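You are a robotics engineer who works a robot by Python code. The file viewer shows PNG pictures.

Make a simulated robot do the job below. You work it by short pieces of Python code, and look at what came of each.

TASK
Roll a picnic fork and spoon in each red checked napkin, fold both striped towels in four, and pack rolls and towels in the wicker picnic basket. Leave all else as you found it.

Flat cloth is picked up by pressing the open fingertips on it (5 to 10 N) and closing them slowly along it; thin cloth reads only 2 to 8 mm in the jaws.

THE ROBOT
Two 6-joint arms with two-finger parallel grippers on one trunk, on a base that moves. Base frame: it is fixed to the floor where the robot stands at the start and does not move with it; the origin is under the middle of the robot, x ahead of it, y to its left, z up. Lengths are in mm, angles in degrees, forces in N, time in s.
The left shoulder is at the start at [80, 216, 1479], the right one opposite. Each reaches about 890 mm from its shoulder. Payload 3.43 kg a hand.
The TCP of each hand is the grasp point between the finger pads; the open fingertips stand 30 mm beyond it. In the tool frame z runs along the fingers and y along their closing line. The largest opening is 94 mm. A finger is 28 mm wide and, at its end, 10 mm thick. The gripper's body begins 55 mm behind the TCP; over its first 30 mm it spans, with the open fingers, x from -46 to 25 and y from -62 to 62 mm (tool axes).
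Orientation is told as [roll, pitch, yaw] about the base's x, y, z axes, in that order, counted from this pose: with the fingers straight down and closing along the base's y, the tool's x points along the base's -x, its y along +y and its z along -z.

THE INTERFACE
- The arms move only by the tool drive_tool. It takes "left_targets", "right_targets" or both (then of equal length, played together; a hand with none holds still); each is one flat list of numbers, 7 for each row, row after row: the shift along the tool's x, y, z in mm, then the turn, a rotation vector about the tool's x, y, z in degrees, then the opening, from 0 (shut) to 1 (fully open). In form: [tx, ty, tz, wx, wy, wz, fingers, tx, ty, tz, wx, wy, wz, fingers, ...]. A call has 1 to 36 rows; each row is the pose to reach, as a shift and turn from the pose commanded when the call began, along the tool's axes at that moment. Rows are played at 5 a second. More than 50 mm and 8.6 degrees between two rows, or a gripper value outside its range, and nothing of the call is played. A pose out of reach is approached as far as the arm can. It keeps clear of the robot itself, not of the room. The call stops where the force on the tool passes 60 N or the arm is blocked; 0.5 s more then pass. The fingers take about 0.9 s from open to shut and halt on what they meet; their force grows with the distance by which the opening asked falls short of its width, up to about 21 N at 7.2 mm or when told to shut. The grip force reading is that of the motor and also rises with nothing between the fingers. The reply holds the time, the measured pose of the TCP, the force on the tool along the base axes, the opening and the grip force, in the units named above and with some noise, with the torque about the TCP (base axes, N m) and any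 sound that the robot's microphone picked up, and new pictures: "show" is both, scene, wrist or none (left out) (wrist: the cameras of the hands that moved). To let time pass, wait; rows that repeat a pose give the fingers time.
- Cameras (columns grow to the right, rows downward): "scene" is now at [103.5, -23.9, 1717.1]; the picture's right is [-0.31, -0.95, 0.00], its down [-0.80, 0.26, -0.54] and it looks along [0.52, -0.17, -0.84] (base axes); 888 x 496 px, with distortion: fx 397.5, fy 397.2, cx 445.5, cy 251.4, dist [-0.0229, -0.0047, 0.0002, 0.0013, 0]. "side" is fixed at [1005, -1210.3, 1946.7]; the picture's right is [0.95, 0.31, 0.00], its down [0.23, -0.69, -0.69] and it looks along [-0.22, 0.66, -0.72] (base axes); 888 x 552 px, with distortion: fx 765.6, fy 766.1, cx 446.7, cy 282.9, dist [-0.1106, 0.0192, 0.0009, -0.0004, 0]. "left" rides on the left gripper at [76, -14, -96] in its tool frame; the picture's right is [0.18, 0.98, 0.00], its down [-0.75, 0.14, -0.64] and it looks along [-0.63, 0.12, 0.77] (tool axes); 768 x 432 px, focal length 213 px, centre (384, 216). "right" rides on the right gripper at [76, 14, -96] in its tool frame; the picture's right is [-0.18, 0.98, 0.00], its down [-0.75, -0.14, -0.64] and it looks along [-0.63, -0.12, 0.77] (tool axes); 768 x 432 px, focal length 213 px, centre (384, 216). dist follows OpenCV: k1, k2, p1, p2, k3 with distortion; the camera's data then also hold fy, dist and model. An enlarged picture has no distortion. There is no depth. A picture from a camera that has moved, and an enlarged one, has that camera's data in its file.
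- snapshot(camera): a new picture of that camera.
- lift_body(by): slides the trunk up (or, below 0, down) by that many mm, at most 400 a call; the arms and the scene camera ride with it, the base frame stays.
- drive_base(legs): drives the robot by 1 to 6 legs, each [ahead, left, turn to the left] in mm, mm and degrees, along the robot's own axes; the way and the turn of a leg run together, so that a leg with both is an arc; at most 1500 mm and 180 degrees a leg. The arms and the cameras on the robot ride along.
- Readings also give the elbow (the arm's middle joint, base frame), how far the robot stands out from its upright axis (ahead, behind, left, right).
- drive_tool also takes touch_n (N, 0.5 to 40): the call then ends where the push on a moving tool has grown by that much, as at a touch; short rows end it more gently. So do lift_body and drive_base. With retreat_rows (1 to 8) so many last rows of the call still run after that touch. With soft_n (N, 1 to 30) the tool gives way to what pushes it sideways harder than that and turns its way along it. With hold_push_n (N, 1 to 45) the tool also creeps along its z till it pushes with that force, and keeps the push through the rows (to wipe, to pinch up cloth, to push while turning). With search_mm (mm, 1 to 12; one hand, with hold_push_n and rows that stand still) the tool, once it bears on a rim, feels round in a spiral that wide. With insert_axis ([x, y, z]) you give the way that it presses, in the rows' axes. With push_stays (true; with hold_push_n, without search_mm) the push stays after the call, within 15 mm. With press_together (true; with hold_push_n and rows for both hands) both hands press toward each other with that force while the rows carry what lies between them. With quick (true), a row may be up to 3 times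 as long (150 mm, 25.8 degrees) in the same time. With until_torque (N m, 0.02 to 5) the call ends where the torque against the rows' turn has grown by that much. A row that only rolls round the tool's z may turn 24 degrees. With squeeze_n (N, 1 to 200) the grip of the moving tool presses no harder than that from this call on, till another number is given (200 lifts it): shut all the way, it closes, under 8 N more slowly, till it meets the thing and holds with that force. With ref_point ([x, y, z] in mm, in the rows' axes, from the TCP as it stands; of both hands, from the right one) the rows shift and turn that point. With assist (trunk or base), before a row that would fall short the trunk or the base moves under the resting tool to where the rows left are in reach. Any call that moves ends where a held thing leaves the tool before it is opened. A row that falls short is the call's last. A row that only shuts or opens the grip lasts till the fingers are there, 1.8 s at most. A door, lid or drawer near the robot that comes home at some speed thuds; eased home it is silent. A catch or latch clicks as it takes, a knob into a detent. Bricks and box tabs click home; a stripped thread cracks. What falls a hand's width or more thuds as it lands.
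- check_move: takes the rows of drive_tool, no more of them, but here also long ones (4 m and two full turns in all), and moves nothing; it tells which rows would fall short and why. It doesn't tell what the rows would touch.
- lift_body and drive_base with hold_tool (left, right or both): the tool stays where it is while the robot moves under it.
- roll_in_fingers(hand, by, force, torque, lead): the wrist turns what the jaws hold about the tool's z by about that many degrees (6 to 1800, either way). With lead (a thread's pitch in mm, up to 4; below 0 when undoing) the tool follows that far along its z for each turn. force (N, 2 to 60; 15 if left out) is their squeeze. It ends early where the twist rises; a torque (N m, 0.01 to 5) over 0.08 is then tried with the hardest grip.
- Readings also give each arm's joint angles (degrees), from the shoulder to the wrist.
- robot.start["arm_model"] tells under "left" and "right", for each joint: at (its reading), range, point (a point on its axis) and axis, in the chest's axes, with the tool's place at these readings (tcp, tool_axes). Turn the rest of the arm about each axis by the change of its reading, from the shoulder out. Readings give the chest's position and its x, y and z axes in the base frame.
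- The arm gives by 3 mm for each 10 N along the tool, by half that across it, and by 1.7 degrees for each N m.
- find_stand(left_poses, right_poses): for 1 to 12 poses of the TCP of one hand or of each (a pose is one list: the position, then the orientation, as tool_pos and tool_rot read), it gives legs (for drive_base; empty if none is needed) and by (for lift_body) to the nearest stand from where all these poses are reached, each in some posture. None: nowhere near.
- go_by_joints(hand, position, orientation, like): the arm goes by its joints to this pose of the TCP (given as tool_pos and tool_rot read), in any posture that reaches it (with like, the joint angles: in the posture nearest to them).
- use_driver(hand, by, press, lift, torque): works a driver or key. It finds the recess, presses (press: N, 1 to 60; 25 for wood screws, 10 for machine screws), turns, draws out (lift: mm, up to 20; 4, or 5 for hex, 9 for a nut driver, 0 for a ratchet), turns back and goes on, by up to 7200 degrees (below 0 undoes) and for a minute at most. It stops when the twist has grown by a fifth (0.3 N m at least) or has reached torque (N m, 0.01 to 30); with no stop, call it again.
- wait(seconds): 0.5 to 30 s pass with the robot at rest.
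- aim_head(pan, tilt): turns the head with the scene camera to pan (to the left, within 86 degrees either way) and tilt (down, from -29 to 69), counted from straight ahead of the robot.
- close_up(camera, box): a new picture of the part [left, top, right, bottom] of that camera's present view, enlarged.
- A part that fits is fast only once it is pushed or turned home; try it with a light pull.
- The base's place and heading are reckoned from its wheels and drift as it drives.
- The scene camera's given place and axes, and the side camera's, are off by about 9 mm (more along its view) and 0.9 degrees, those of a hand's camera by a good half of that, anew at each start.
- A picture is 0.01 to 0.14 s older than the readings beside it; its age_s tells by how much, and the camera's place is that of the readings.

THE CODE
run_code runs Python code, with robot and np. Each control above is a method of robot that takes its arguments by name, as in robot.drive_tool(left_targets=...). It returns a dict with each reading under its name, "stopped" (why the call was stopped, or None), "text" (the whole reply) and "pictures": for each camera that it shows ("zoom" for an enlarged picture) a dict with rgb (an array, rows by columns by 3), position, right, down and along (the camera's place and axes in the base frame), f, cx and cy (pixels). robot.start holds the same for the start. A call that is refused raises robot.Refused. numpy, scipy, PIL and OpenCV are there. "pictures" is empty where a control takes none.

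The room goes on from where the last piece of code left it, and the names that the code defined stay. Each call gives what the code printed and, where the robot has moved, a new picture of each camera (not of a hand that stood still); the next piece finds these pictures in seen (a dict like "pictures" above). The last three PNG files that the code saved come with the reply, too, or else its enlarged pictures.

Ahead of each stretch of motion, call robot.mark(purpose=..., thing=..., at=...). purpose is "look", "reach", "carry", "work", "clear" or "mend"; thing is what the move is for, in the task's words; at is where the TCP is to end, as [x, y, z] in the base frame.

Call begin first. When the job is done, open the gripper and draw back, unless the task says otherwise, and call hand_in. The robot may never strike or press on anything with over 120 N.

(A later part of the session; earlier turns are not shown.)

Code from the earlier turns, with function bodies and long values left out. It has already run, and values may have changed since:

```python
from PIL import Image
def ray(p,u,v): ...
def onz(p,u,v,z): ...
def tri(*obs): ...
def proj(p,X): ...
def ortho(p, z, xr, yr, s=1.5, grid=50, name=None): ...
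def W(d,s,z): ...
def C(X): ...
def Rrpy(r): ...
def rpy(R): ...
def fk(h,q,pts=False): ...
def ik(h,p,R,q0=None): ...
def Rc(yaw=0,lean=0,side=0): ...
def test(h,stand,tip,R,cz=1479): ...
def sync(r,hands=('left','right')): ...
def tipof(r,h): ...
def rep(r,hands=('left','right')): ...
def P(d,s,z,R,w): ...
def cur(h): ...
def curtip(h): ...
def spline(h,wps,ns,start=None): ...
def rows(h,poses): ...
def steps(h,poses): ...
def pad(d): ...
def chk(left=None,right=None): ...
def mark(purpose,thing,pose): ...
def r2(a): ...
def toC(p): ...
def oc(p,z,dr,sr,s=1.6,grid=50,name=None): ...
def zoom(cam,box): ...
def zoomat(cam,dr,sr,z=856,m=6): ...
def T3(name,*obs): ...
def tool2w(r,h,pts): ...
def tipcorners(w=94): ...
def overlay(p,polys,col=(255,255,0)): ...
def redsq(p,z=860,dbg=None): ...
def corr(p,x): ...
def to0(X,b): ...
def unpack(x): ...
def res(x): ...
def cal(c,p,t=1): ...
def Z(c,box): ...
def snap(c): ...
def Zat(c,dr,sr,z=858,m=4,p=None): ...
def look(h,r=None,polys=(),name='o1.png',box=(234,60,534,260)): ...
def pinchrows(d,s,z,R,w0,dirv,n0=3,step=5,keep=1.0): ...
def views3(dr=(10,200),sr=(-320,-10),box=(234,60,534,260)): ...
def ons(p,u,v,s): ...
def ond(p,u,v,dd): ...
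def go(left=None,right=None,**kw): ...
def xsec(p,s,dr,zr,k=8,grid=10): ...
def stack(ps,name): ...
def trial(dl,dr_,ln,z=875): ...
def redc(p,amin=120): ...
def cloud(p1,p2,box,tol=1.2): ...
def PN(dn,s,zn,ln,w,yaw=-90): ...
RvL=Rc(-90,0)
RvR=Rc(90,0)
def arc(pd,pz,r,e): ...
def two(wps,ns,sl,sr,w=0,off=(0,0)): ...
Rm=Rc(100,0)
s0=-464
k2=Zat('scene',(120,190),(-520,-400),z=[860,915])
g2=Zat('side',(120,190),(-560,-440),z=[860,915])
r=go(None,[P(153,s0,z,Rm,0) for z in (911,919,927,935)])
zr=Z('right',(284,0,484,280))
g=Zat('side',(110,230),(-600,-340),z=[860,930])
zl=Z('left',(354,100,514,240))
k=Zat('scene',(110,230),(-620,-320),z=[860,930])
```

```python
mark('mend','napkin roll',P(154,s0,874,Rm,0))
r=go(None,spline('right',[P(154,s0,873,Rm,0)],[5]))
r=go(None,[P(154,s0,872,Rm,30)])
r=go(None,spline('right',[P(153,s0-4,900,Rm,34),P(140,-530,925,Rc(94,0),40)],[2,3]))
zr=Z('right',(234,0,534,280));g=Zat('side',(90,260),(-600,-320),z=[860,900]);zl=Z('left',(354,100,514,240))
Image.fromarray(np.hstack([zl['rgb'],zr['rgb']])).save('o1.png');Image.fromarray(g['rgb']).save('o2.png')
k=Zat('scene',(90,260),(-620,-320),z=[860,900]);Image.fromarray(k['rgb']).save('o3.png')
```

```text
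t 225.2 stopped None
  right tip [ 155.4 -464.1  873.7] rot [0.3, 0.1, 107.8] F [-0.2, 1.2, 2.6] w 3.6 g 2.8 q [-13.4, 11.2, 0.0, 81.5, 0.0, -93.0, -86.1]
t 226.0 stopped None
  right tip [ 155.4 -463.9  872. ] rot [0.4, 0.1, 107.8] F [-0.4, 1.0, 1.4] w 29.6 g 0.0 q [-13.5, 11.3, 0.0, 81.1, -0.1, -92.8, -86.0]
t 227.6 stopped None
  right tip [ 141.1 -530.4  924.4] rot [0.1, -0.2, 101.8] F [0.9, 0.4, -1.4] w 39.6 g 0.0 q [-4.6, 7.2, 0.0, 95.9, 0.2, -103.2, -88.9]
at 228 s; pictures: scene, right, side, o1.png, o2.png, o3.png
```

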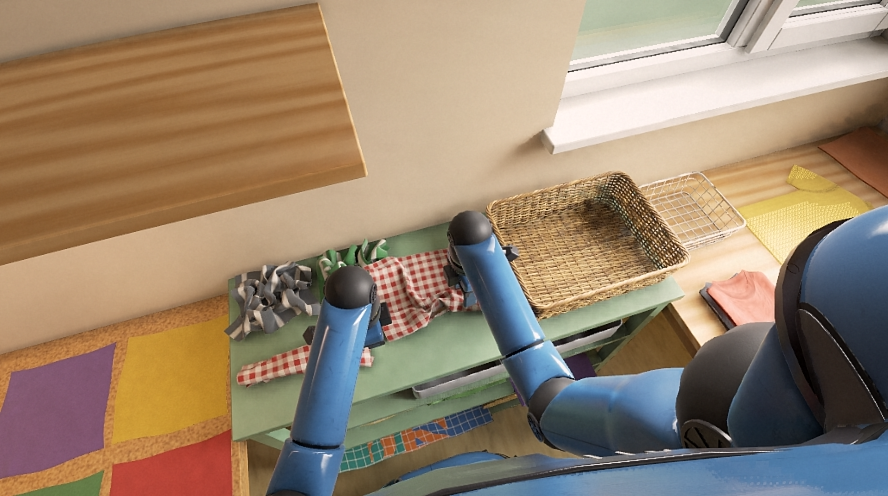

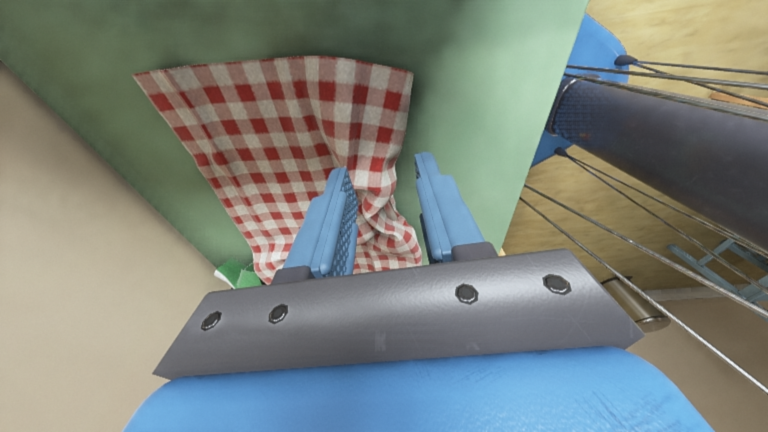

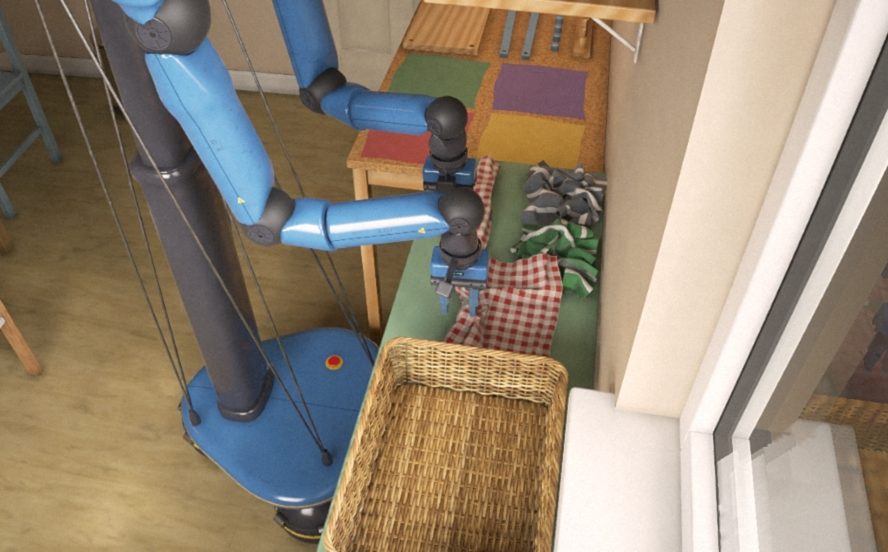

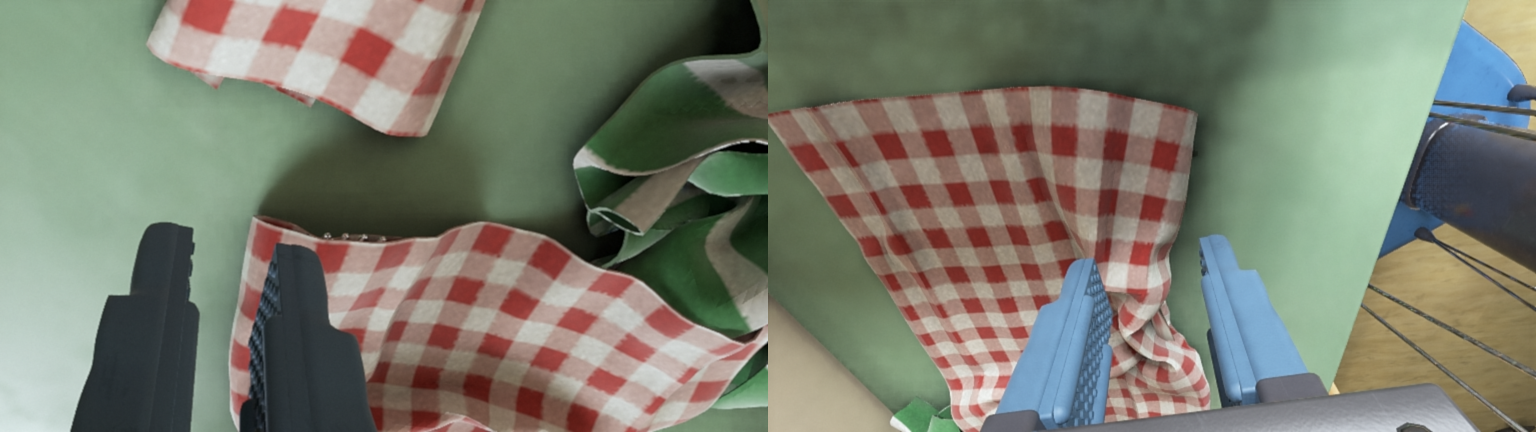

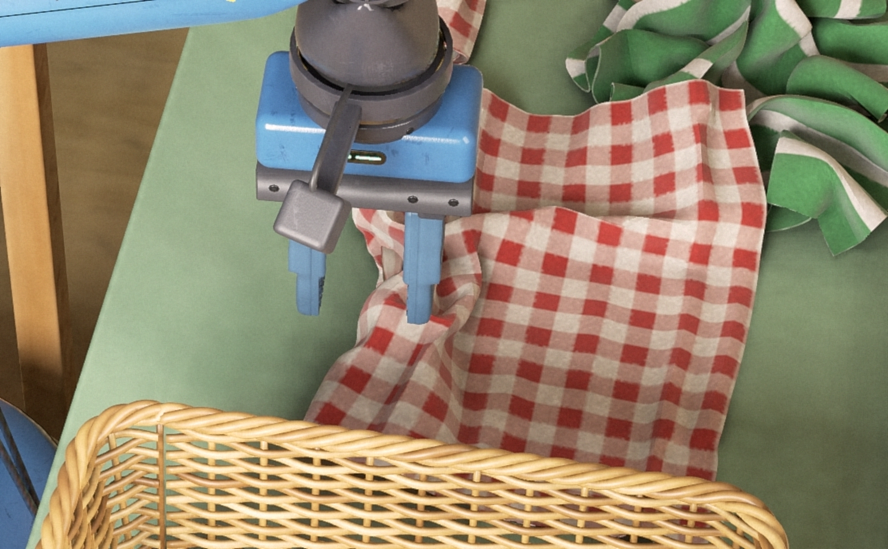

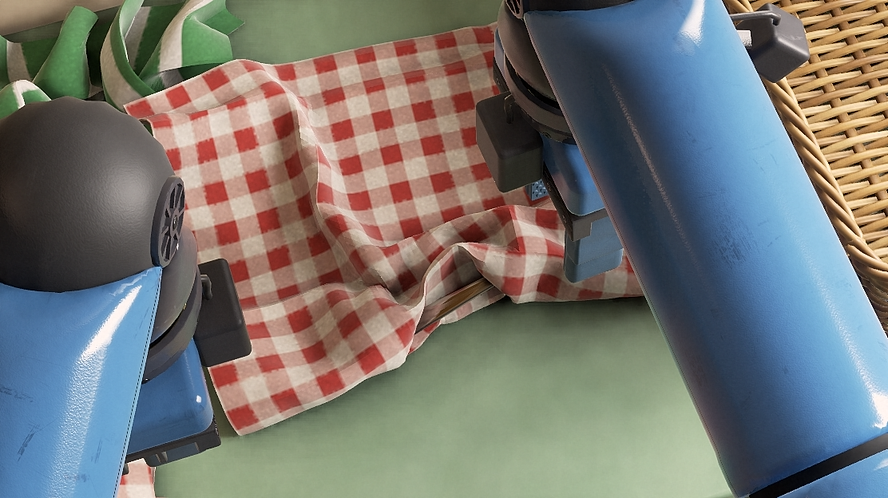

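```python
k2=Zat('scene',(110,190),(-520,-400),z=[860,890]);Image.fromarray(k2['rgb']).save('o1.png')
zr2=Z('right',(334,150,444,280));Image.fromarray(zr2['rgb']).save('o2.png')
zl2=Z('left',(384,140,484,280));Image.fromarray(zl2['rgb']).save('o3.png')
```

```text
at 228 s; pictures: o1.png, o2.png, o3.png
```

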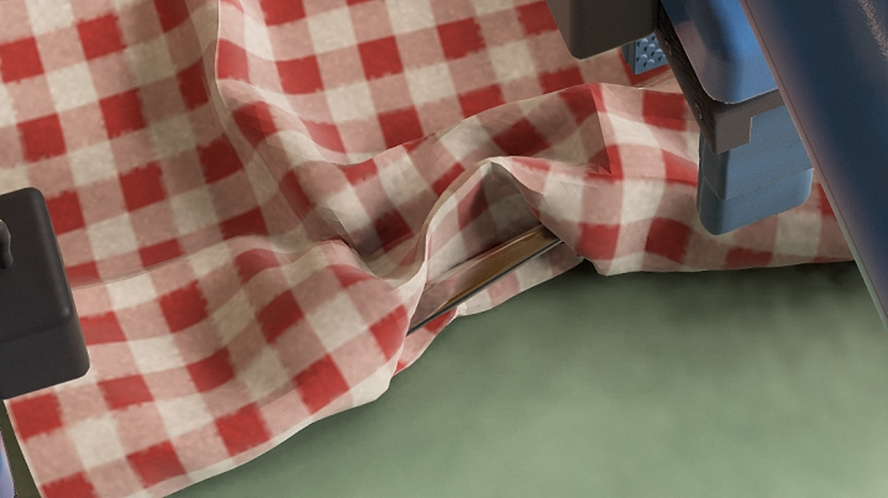

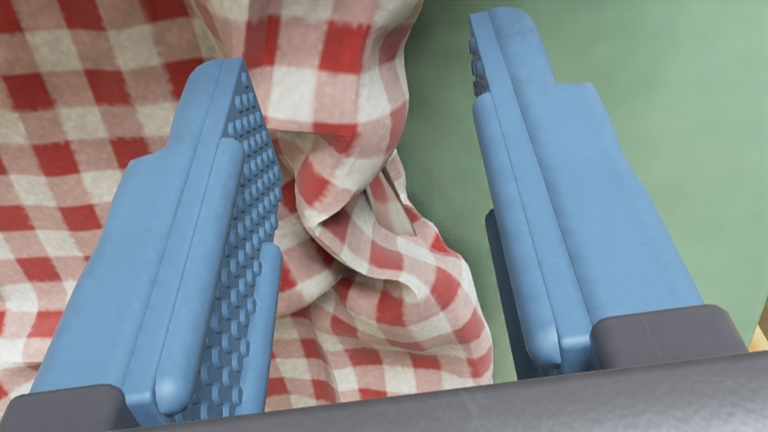

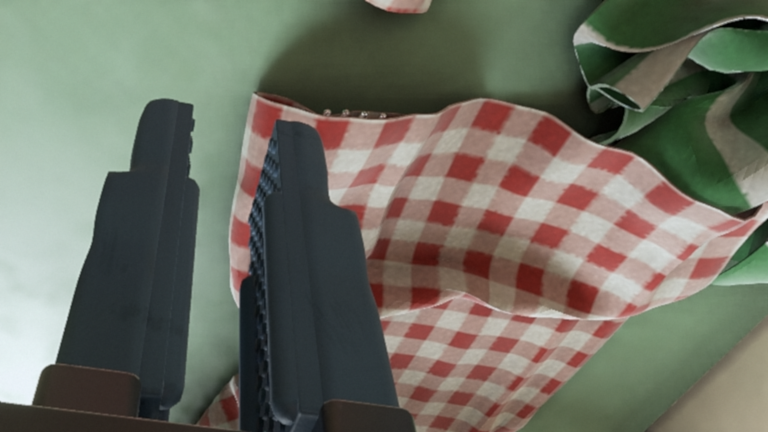

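```python
for z in (874,880): print([C(onz(zl2,u,v,z)) for u,v in [(328,112),(383,115),(253,93)]])
for z in (865,869): print([C(onz(k2,u,v,z)) for u,v in [(412,330),(555,237),(420,300),(545,226)]])
Image.fromarray(np.vstack([oc(k,868,(80,360),(-640,-290),2.4,20),oc(g,868,(80,360),(-640,-290),2.4,20)])).save('o1.png')
k1=Zat('scene',(50,230),(-330,0),z=[860,890]);g1=Zat('side',(50,230),(-330,0),z=[860,890])
Image.fromarray(k1['rgb']).save('o2.png');Image.fromarray(g1['rgb']).save('o3.png')
```

```text
[array([ 134. , -338.3,  874. ]), array([ 153.4, -336.2,  874. ]), array([ 106.9, -335.5,  874. ])]
[array([ 132.1, -335.1,  880. ]), array([ 150.9, -333.1,  880. ]), array([ 105.8, -332.5,  880. ])]
[array([ 133.7, -444.9,  865. ]), array([ 147.9, -490.1,  865. ]), array([ 141.4, -449.5,  865. ]), array([ 151.9, -488.5,  865. ])]
[array([ 132. , -444.6,  869. ]), array([ 146.1, -489.5,  869. ]), array([ 139.7, -449.1,  869. ]), array([ 150.1, -487.9,  869. ])]
at 228 s; pictures: o1.png, o2.png, o3.png
```

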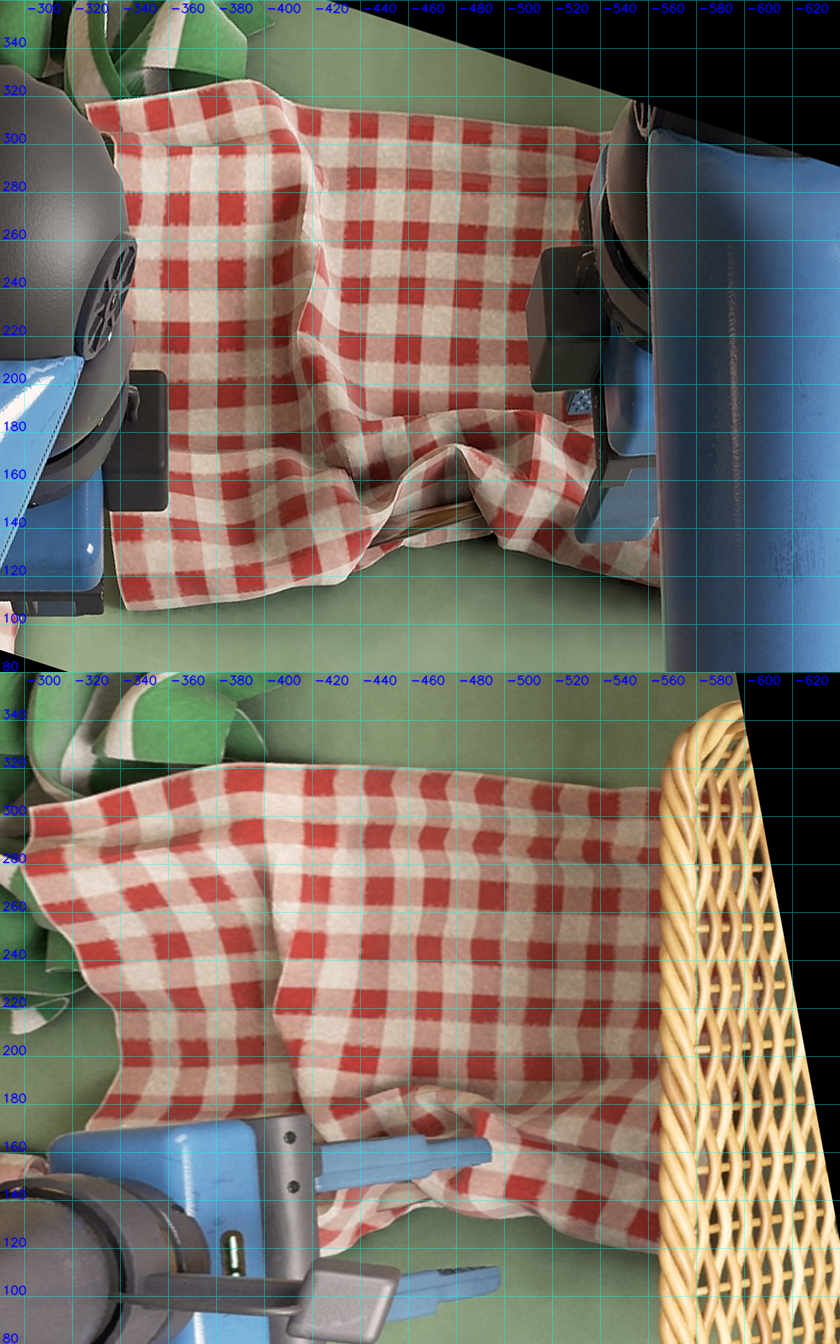

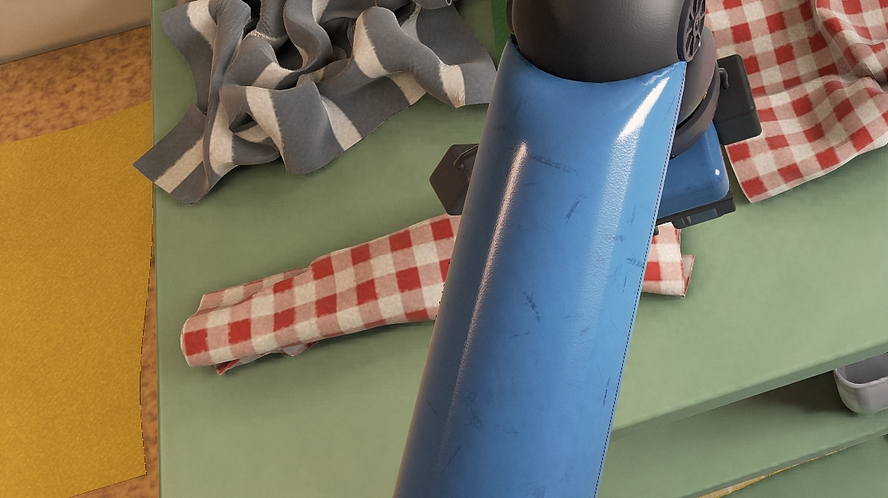

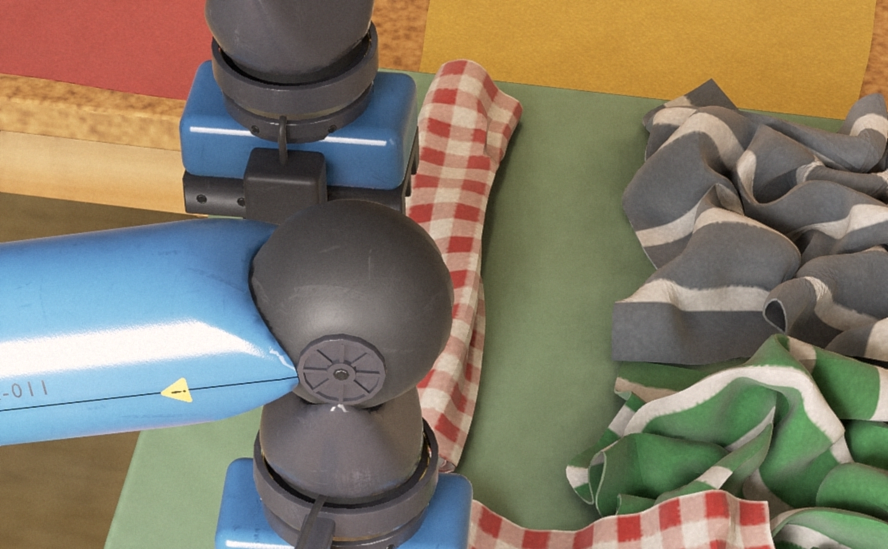

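```python
sl,sr_=-366,-560
L=spline('left',[P(160,-345,925,RvL,20),P(207,sl,892,RvL,20)],[3,3])
Rr=spline('right',[P(185,-550,918,RvR,26),P(214,sr_,892,RvR,20)],[3,3])
mark('mend','red checked napkin',L[-1])
r=go(L,Rr)
zl=Z('left',(234,80,534,260));zr=Z('right',(234,40,534,240))
Image.fromarray(np.hstack([zl['rgb'],zr['rgb']])).save('o1.png')
Image.fromarray(np.hstack([oc(zl,863,(100,320),(-420,-300),4,10),oc(zr,863,(100,320),(-630,-510),4,10)])).save('o2.png')
```

```text
t 230.5 stopped None
  left tip [ 208.1 -365.8  890.8] rot [0.0, 0.0, -82.3] F [-0.5, 0.3, -0.9] w 19.4 g 0.1 q [-26.7, 28.6, 0.0, 58.6, 0.0, -87.2, -63.9]
  right tip [ 215.3 -560.3  891.8] rot [0.2, -0.1, 98.0] F [0.1, 0.2, -1.6] w 19.0 g 0.2 q [-0.2, 19.0, 0.0, 73.8, 0.1, -93.0, -89.5]
at 230 s; pictures: scene, right, left, side, o1.png, o2.png
```

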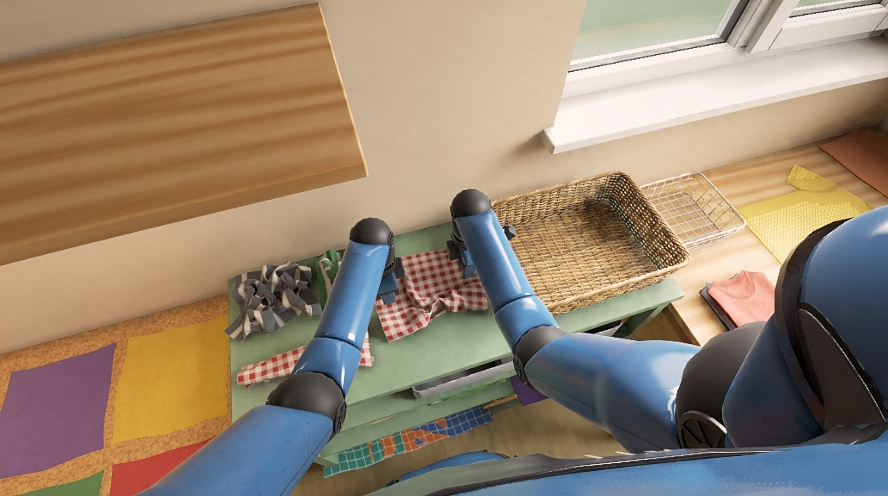

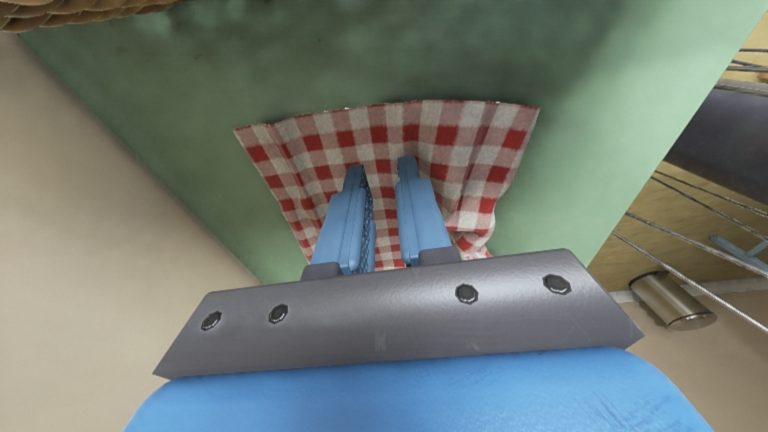

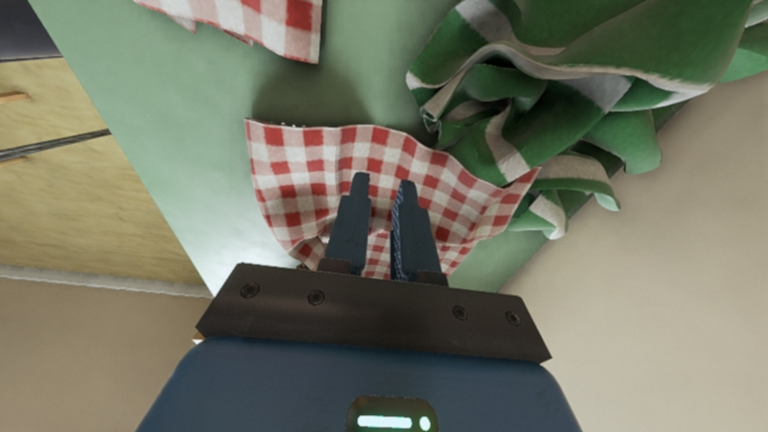

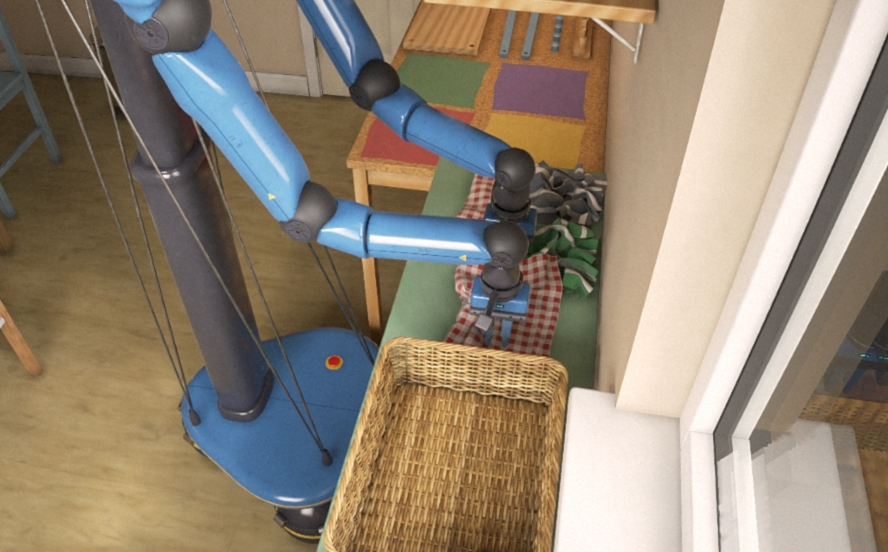

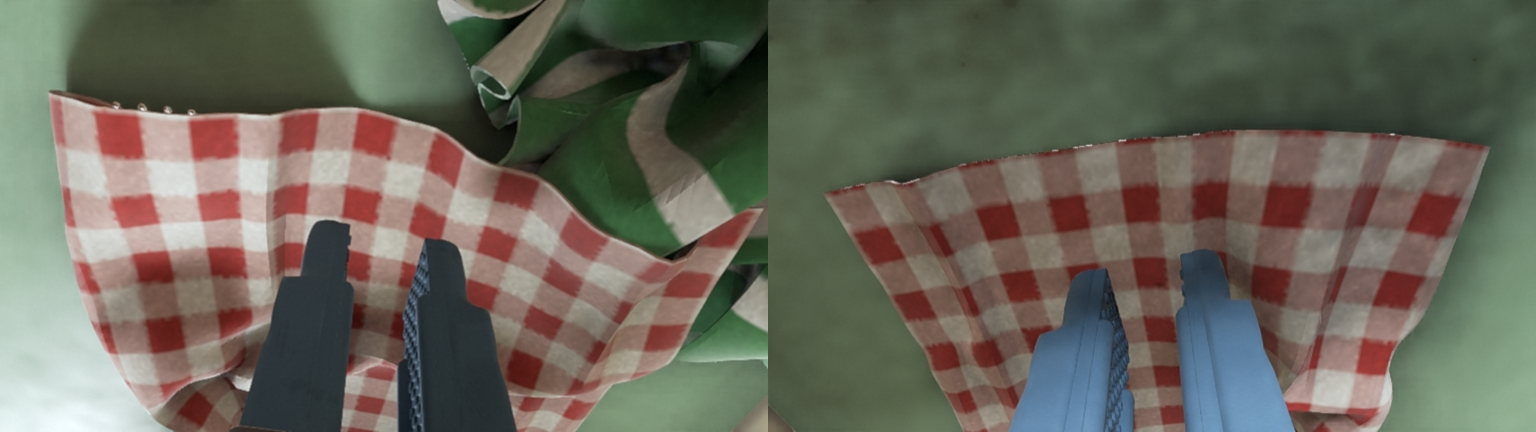

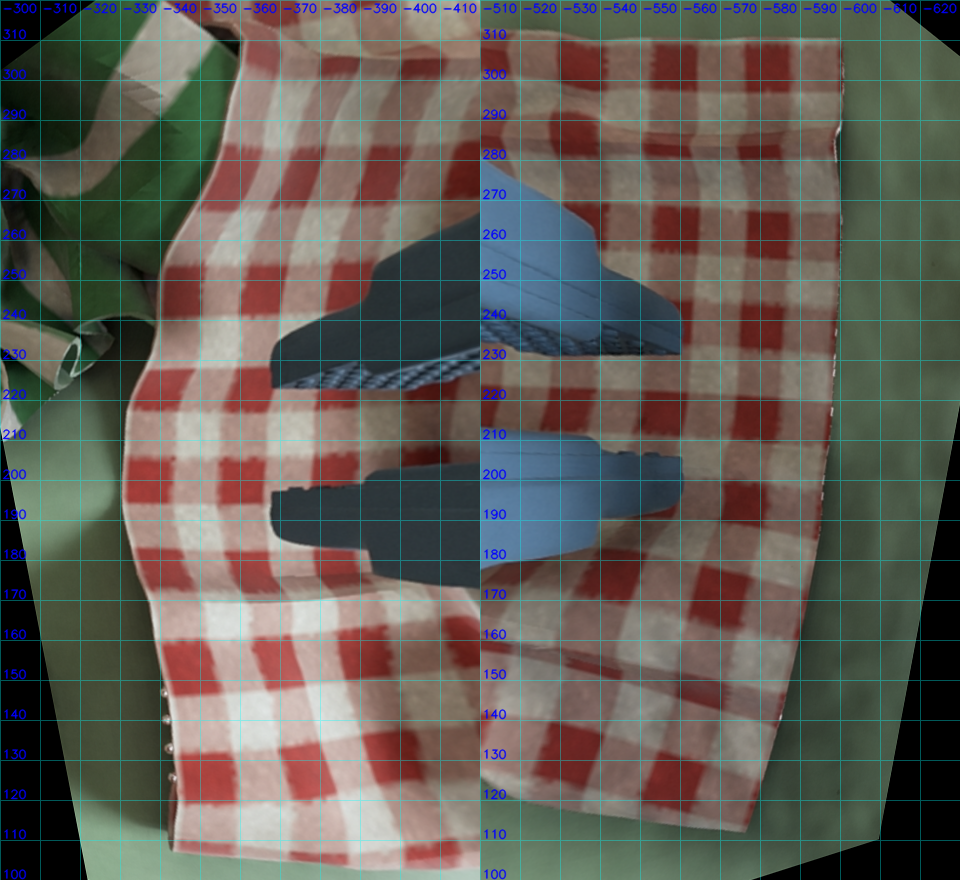

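```python
sl,sr_=-364,-562
pl=P(211,sl,861.5,RvL,23);pr=P(212,sr_,861.5,RvR,23)
r=go(spline('left',[P(210,sl,872,RvL,23),pl],[2,2]),spline('right',[P(213,sr_,872,RvR,23),pr],[2,2]))
r=go(pinchrows(211,sl,861.5,RvL,23,(-1,0),n0=4,step=4),pinchrows(212,sr_,861.5,RvR,23,(-1,0),n0=4,step=4),hold_push_n=6)
zl=Z('left',(284,80,484,220));zr=Z('right',(284,60,484,200))
Image.fromarray(np.hstack([zl['rgb'],zr['rgb']])).save('o1.png')
```

```text
t 231.6 stopped None
  left tip [ 212.4 -364.3  861.9] rot [0.1, 0.0, -82.3] F [0.0, -1.3, 1.8] w 22.4 g 0.0 q [-26.4, 31.0, 0.0, 49.1, 0.0, -80.1, -64.2]
  right tip [ 212.7 -561.9  862.4] rot [0.1, -0.1, 98.0] F [-0.6, -0.3, 0.1] w 23.0 g 0.0 q [0.0, 19.3, 0.0, 68.0, 0.1, -87.4, -89.8]
t 234.4 stopped None
  left tip [ 206.  -365.   861.6] rot [0.4, 0.0, -82.2] F [2.9, 0.6, 6.8] w 2.3 g 3.6 q [-26.9, 29.6, 0.0, 51.5, -0.2, -80.8, -63.6]
  right tip [ 205.6 -561.5  861.5] rot [-0.1, 0.1, 98.0] F [2.4, 0.9, 5.4] w 2.0 g 5.0 q [-0.1, 17.9, 0.0, 69.9, -0.1, -87.7, -89.6]
at 234 s; pictures: scene, right, left, side, o1.png
```

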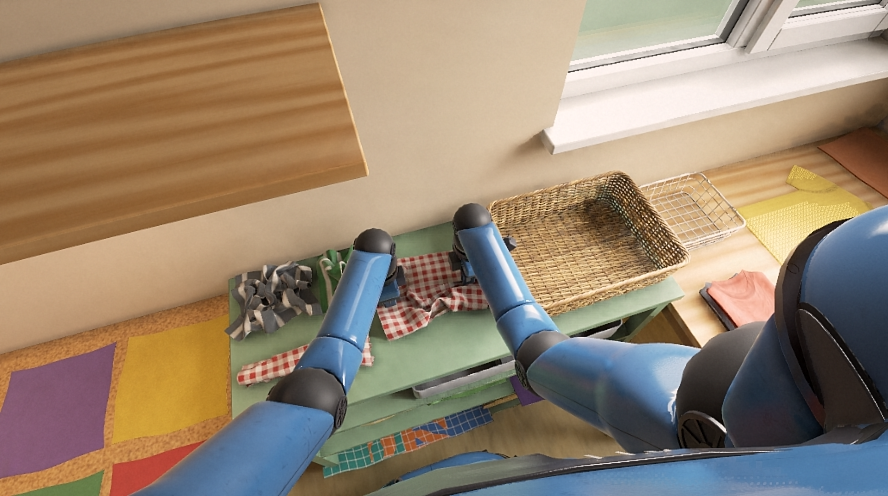

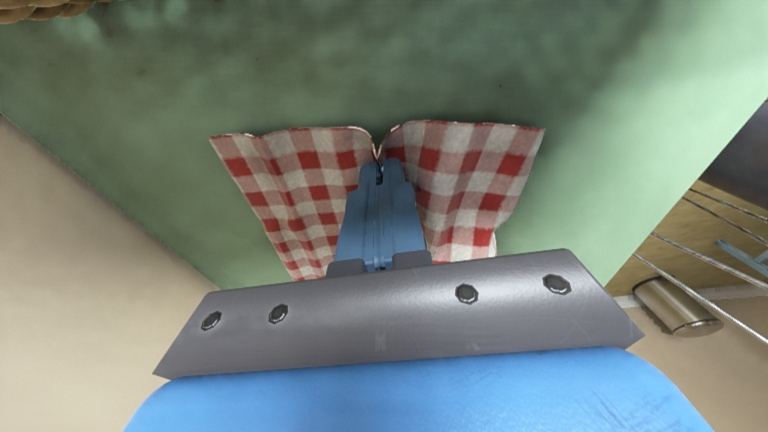

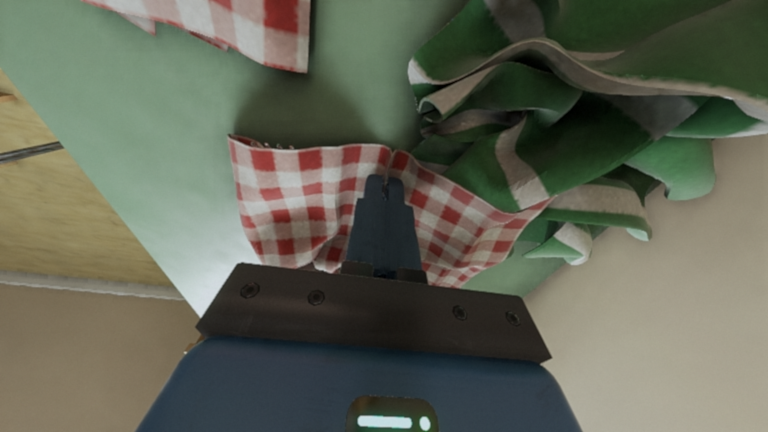

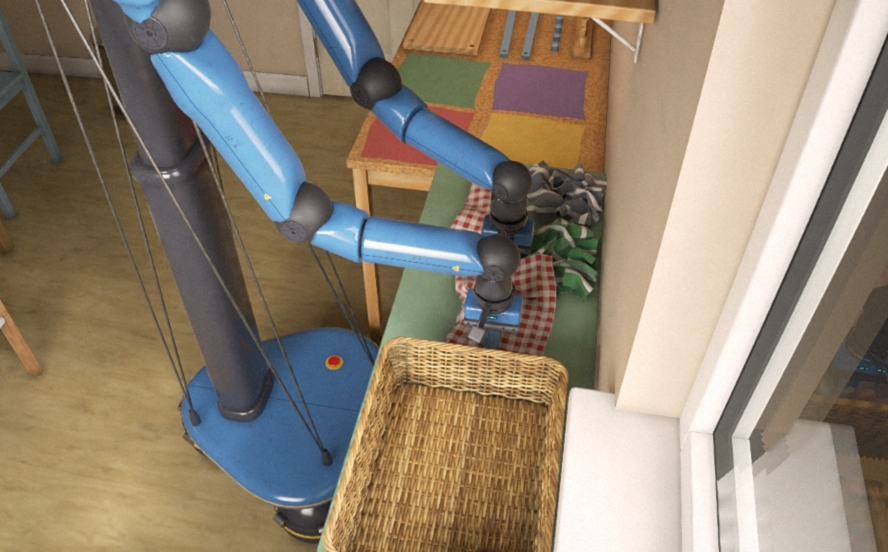

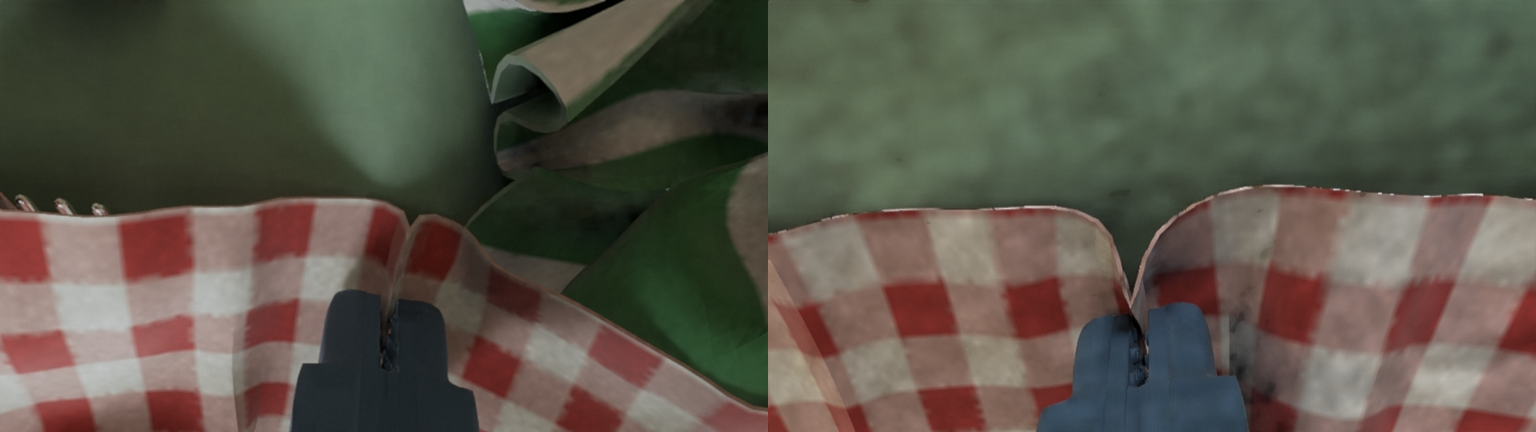

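```python
L=spline('left',[P(194,-363,900,Rc(-90,2),0),P(130,-358,945,Rc(-90,6),0),P(60,-353,930,Rc(-90,8),0),P(12,-353,876,Rc(-90,8),0)],[2,3,3,3])
Rr=spline('right',[P(194,-562,900,Rc(90,2),0),P(130,-564,945,Rc(90,6),0),P(60,-565,930,Rc(90,8),0),P(14,-565,876,Rc(90,8),0)],[2,3,3,3])
c=chk(L,Rr)
r=go(L,Rr)
k=Zat('scene',(0,230),(-620,-320),z=[860,890]);g=Zat('side',(0,230),(-600,-320),z=[860,890])
Image.fromarray(k['rgb']).save('o3.png');Image.fromarray(g['rgb']).save('o2.png')
zl=Z('left',(334,100,614,280));zr=Z('right',(164,60,434,260))
Image.fromarray(np.hstack([zl['rgb'],zr['rgb']])).save('o1.png')
```

```text
{'left': (11, (np.float64(30.5), np.float64(1.3))), 'right': (11, (np.float64(30.5), np.float64(1.3)))} every row is in reach
t 237.2 stopped None
  left tip [  11.3 -351.8  878.1] rot [7.4, -0.2, -82.3] F [-0.5, -0.8, -0.9] w 2.1 g 3.2 q [-42.4, -5.2, 0.0, 101.3, -4.8, -90.4, -48.4]
  right tip [  14.2 -564.6  876.8] rot [-7.7, -0.1, 97.5] F [0.0, 0.2, -0.6] w 2.0 g 5.1 q [0.2, -18.6, 0.0, 112.8, 0.1, -86.5, -89.4]
at 237 s; pictures: scene, right, left, side, o3.png, o2.png, o1.png
```

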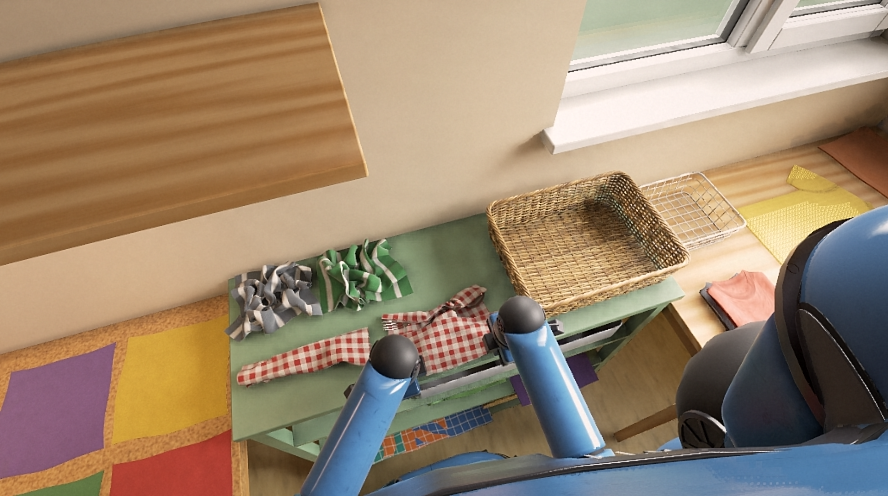

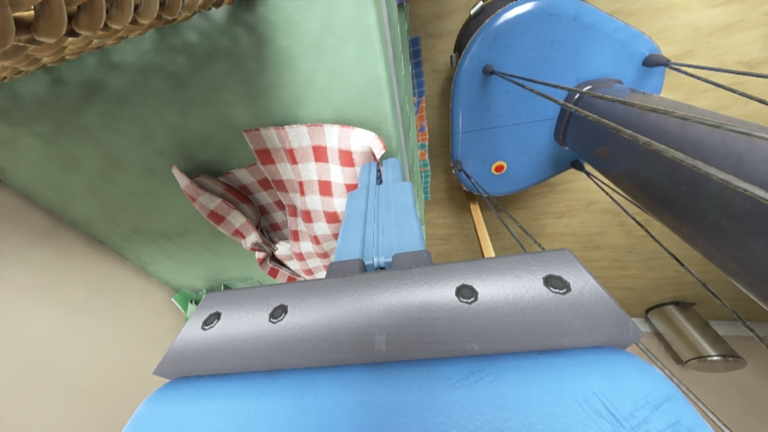

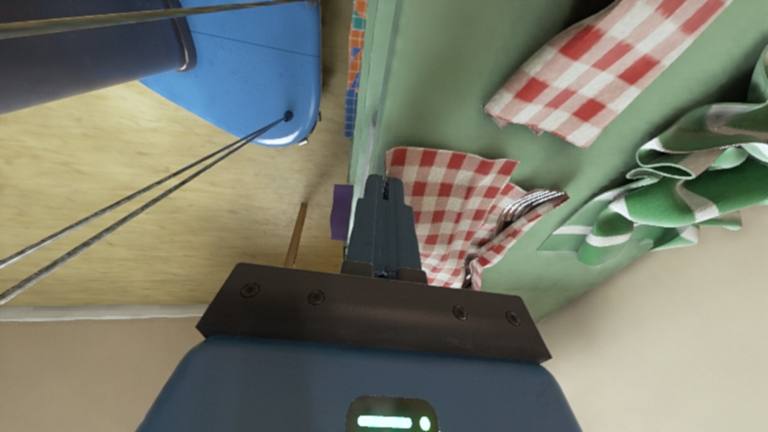

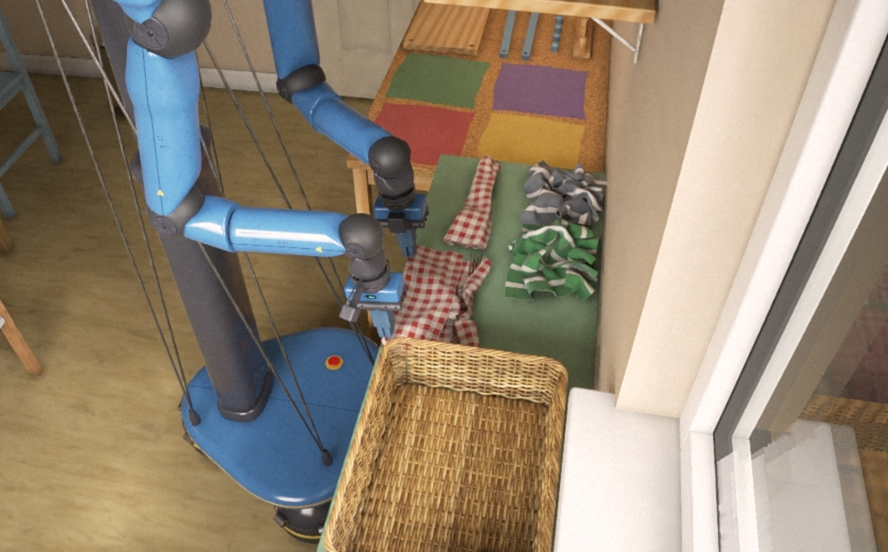

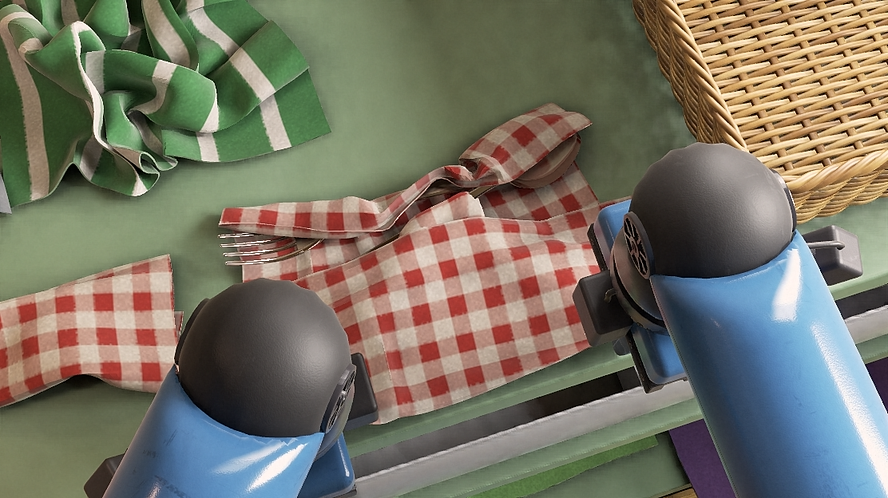

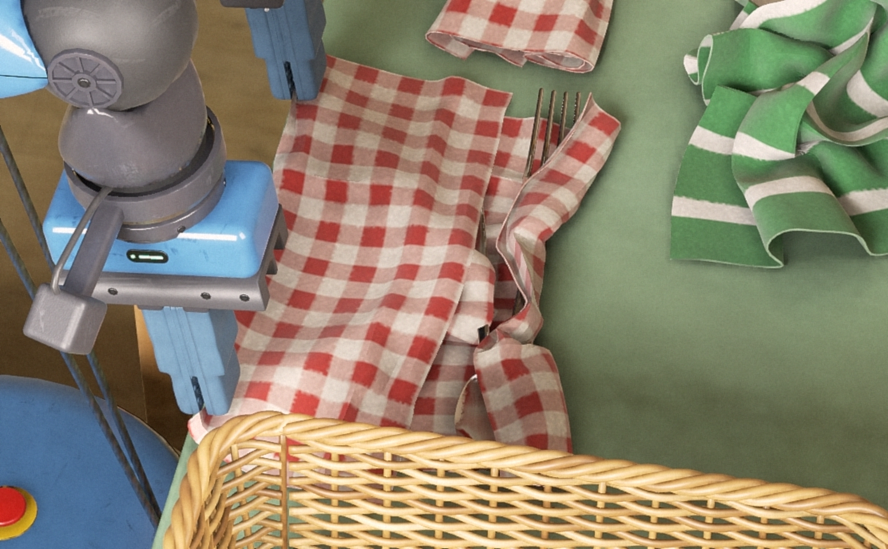

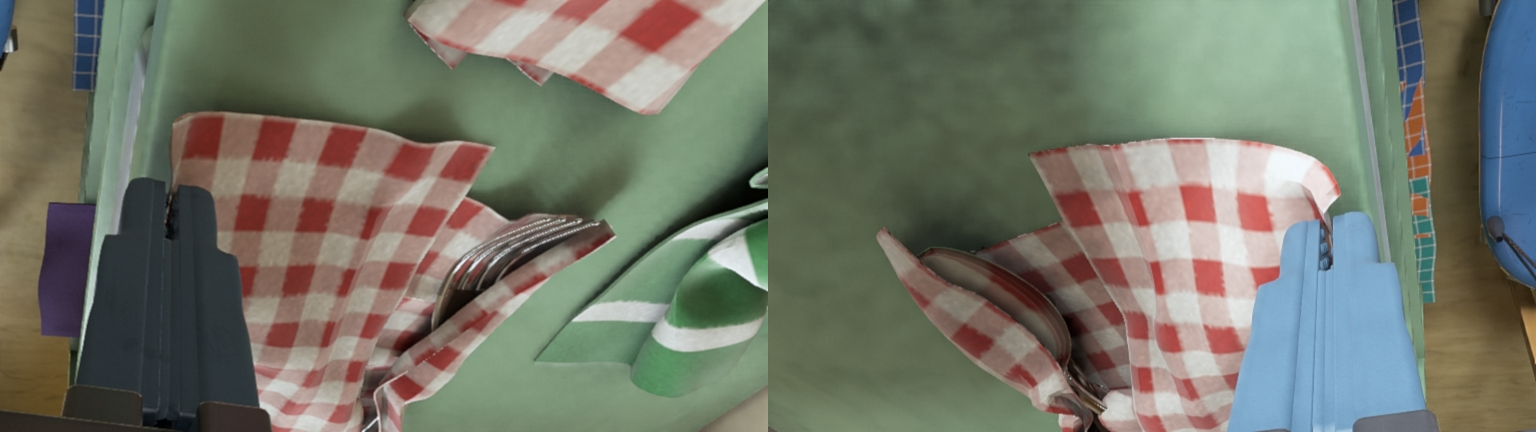

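```python
k2=Zat('scene',(120,200),(-590,-400),z=[860,880]);Image.fromarray(k2['rgb']).save('o1.png')
g2=Zat('side',(120,200),(-560,-420),z=[860,880]);Image.fromarray(g2['rgb']).save('o2.png')
zr2=Z('right',(164,155,324,290));Image.fromarray(zr2['rgb']).save('o3.png')
```

```text
at 237 s; pictures: o1.png, o2.png, o3.png
```

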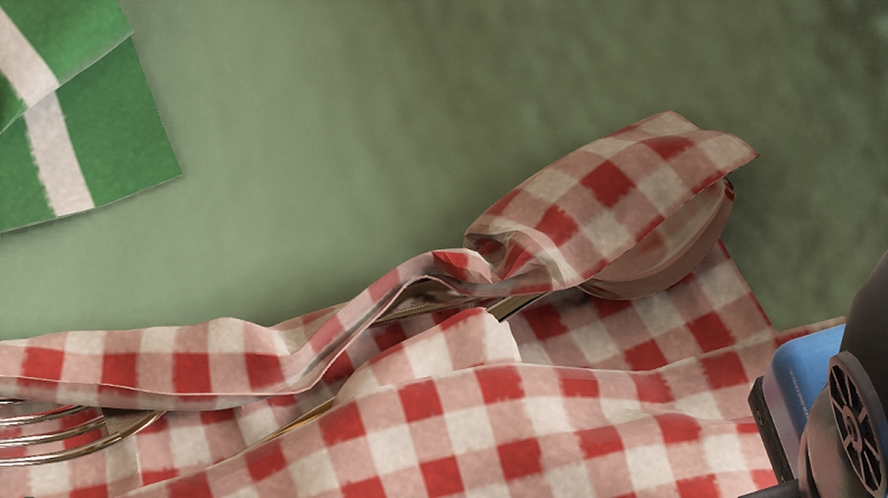

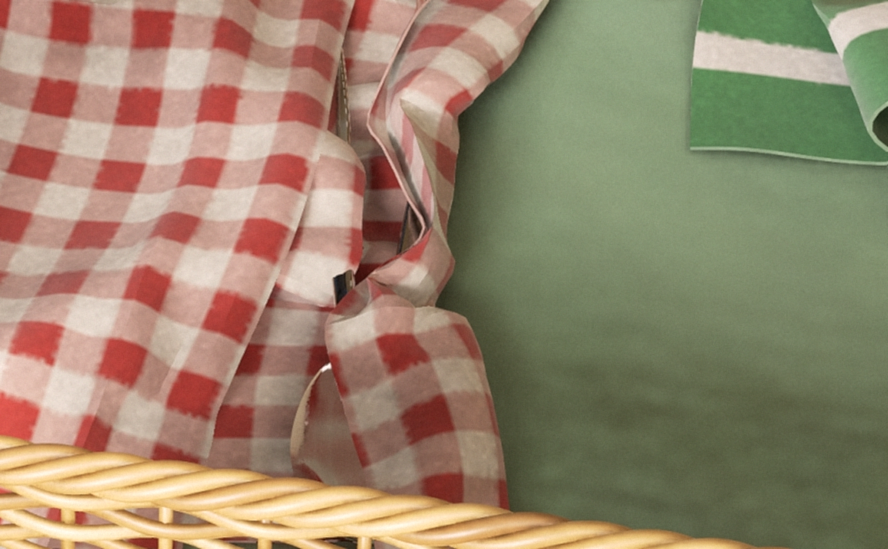

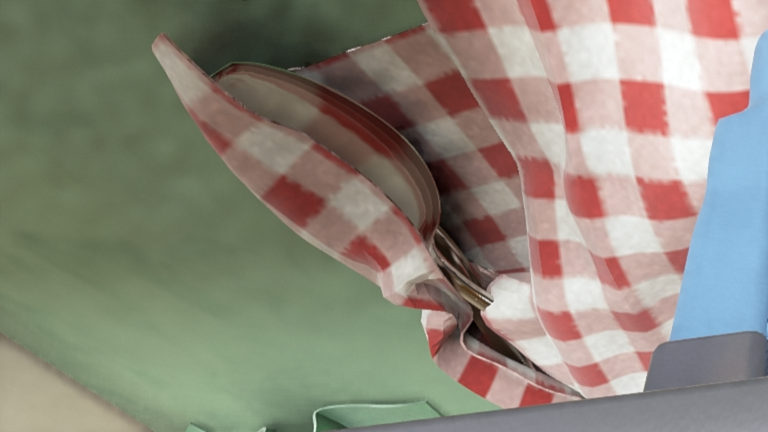

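```python
sl,sr_=-353,-565
L,Rr=two([(40,0,905,10),(105,-2,952,14),(175,-5,1000,20),(222,-8,1030,24)],[2,3,3,3],sl,sr_)
mark('mend','red checked napkin',L[-1])
c=chk(L,Rr)
r=go(L,Rr)
k=Zat('scene',(120,300),(-620,-320),z=[860,1030]);g=Zat('side',(120,300),(-600,-320),z=[860,1030])
Image.fromarray(k['rgb']).save('o3.png');Image.fromarray(g['rgb']).save('o2.png')
zl=Z('left',(184,10,484,230));zr=Z('right',(284,0,584,220))
Image.fromarray(np.hstack([zl['rgb'],zr['rgb']])).save('o1.png')
```

```text
{'left': (11, (np.float64(28.8), np.float64(2.0))), 'right': (11, (np.float64(28.8), np.float64(2.0)))} every row is in reach
t 240.1 stopped None
  left tip [ 223.  -360.4 1030.4] rot [23.4, 0.3, -82.4] F [-0.2, -0.8, -1.5] w 2.1 g 2.8 q [-30.6, 17.9, 0.0, 97.1, -11.7, -94.5, -63.2]
  right tip [ 222.8 -573.4 1030.2] rot [-23.7, -0.3, 97.7] F [-0.4, -2.1, -0.5] w 2.0 g 5.4 q [1.7, 8.2, 0.0, 110.5, 0.8, -95.0, -90.9]
at 241 s; pictures: scene, right, left, side, o3.png, o2.png, o1.png
```

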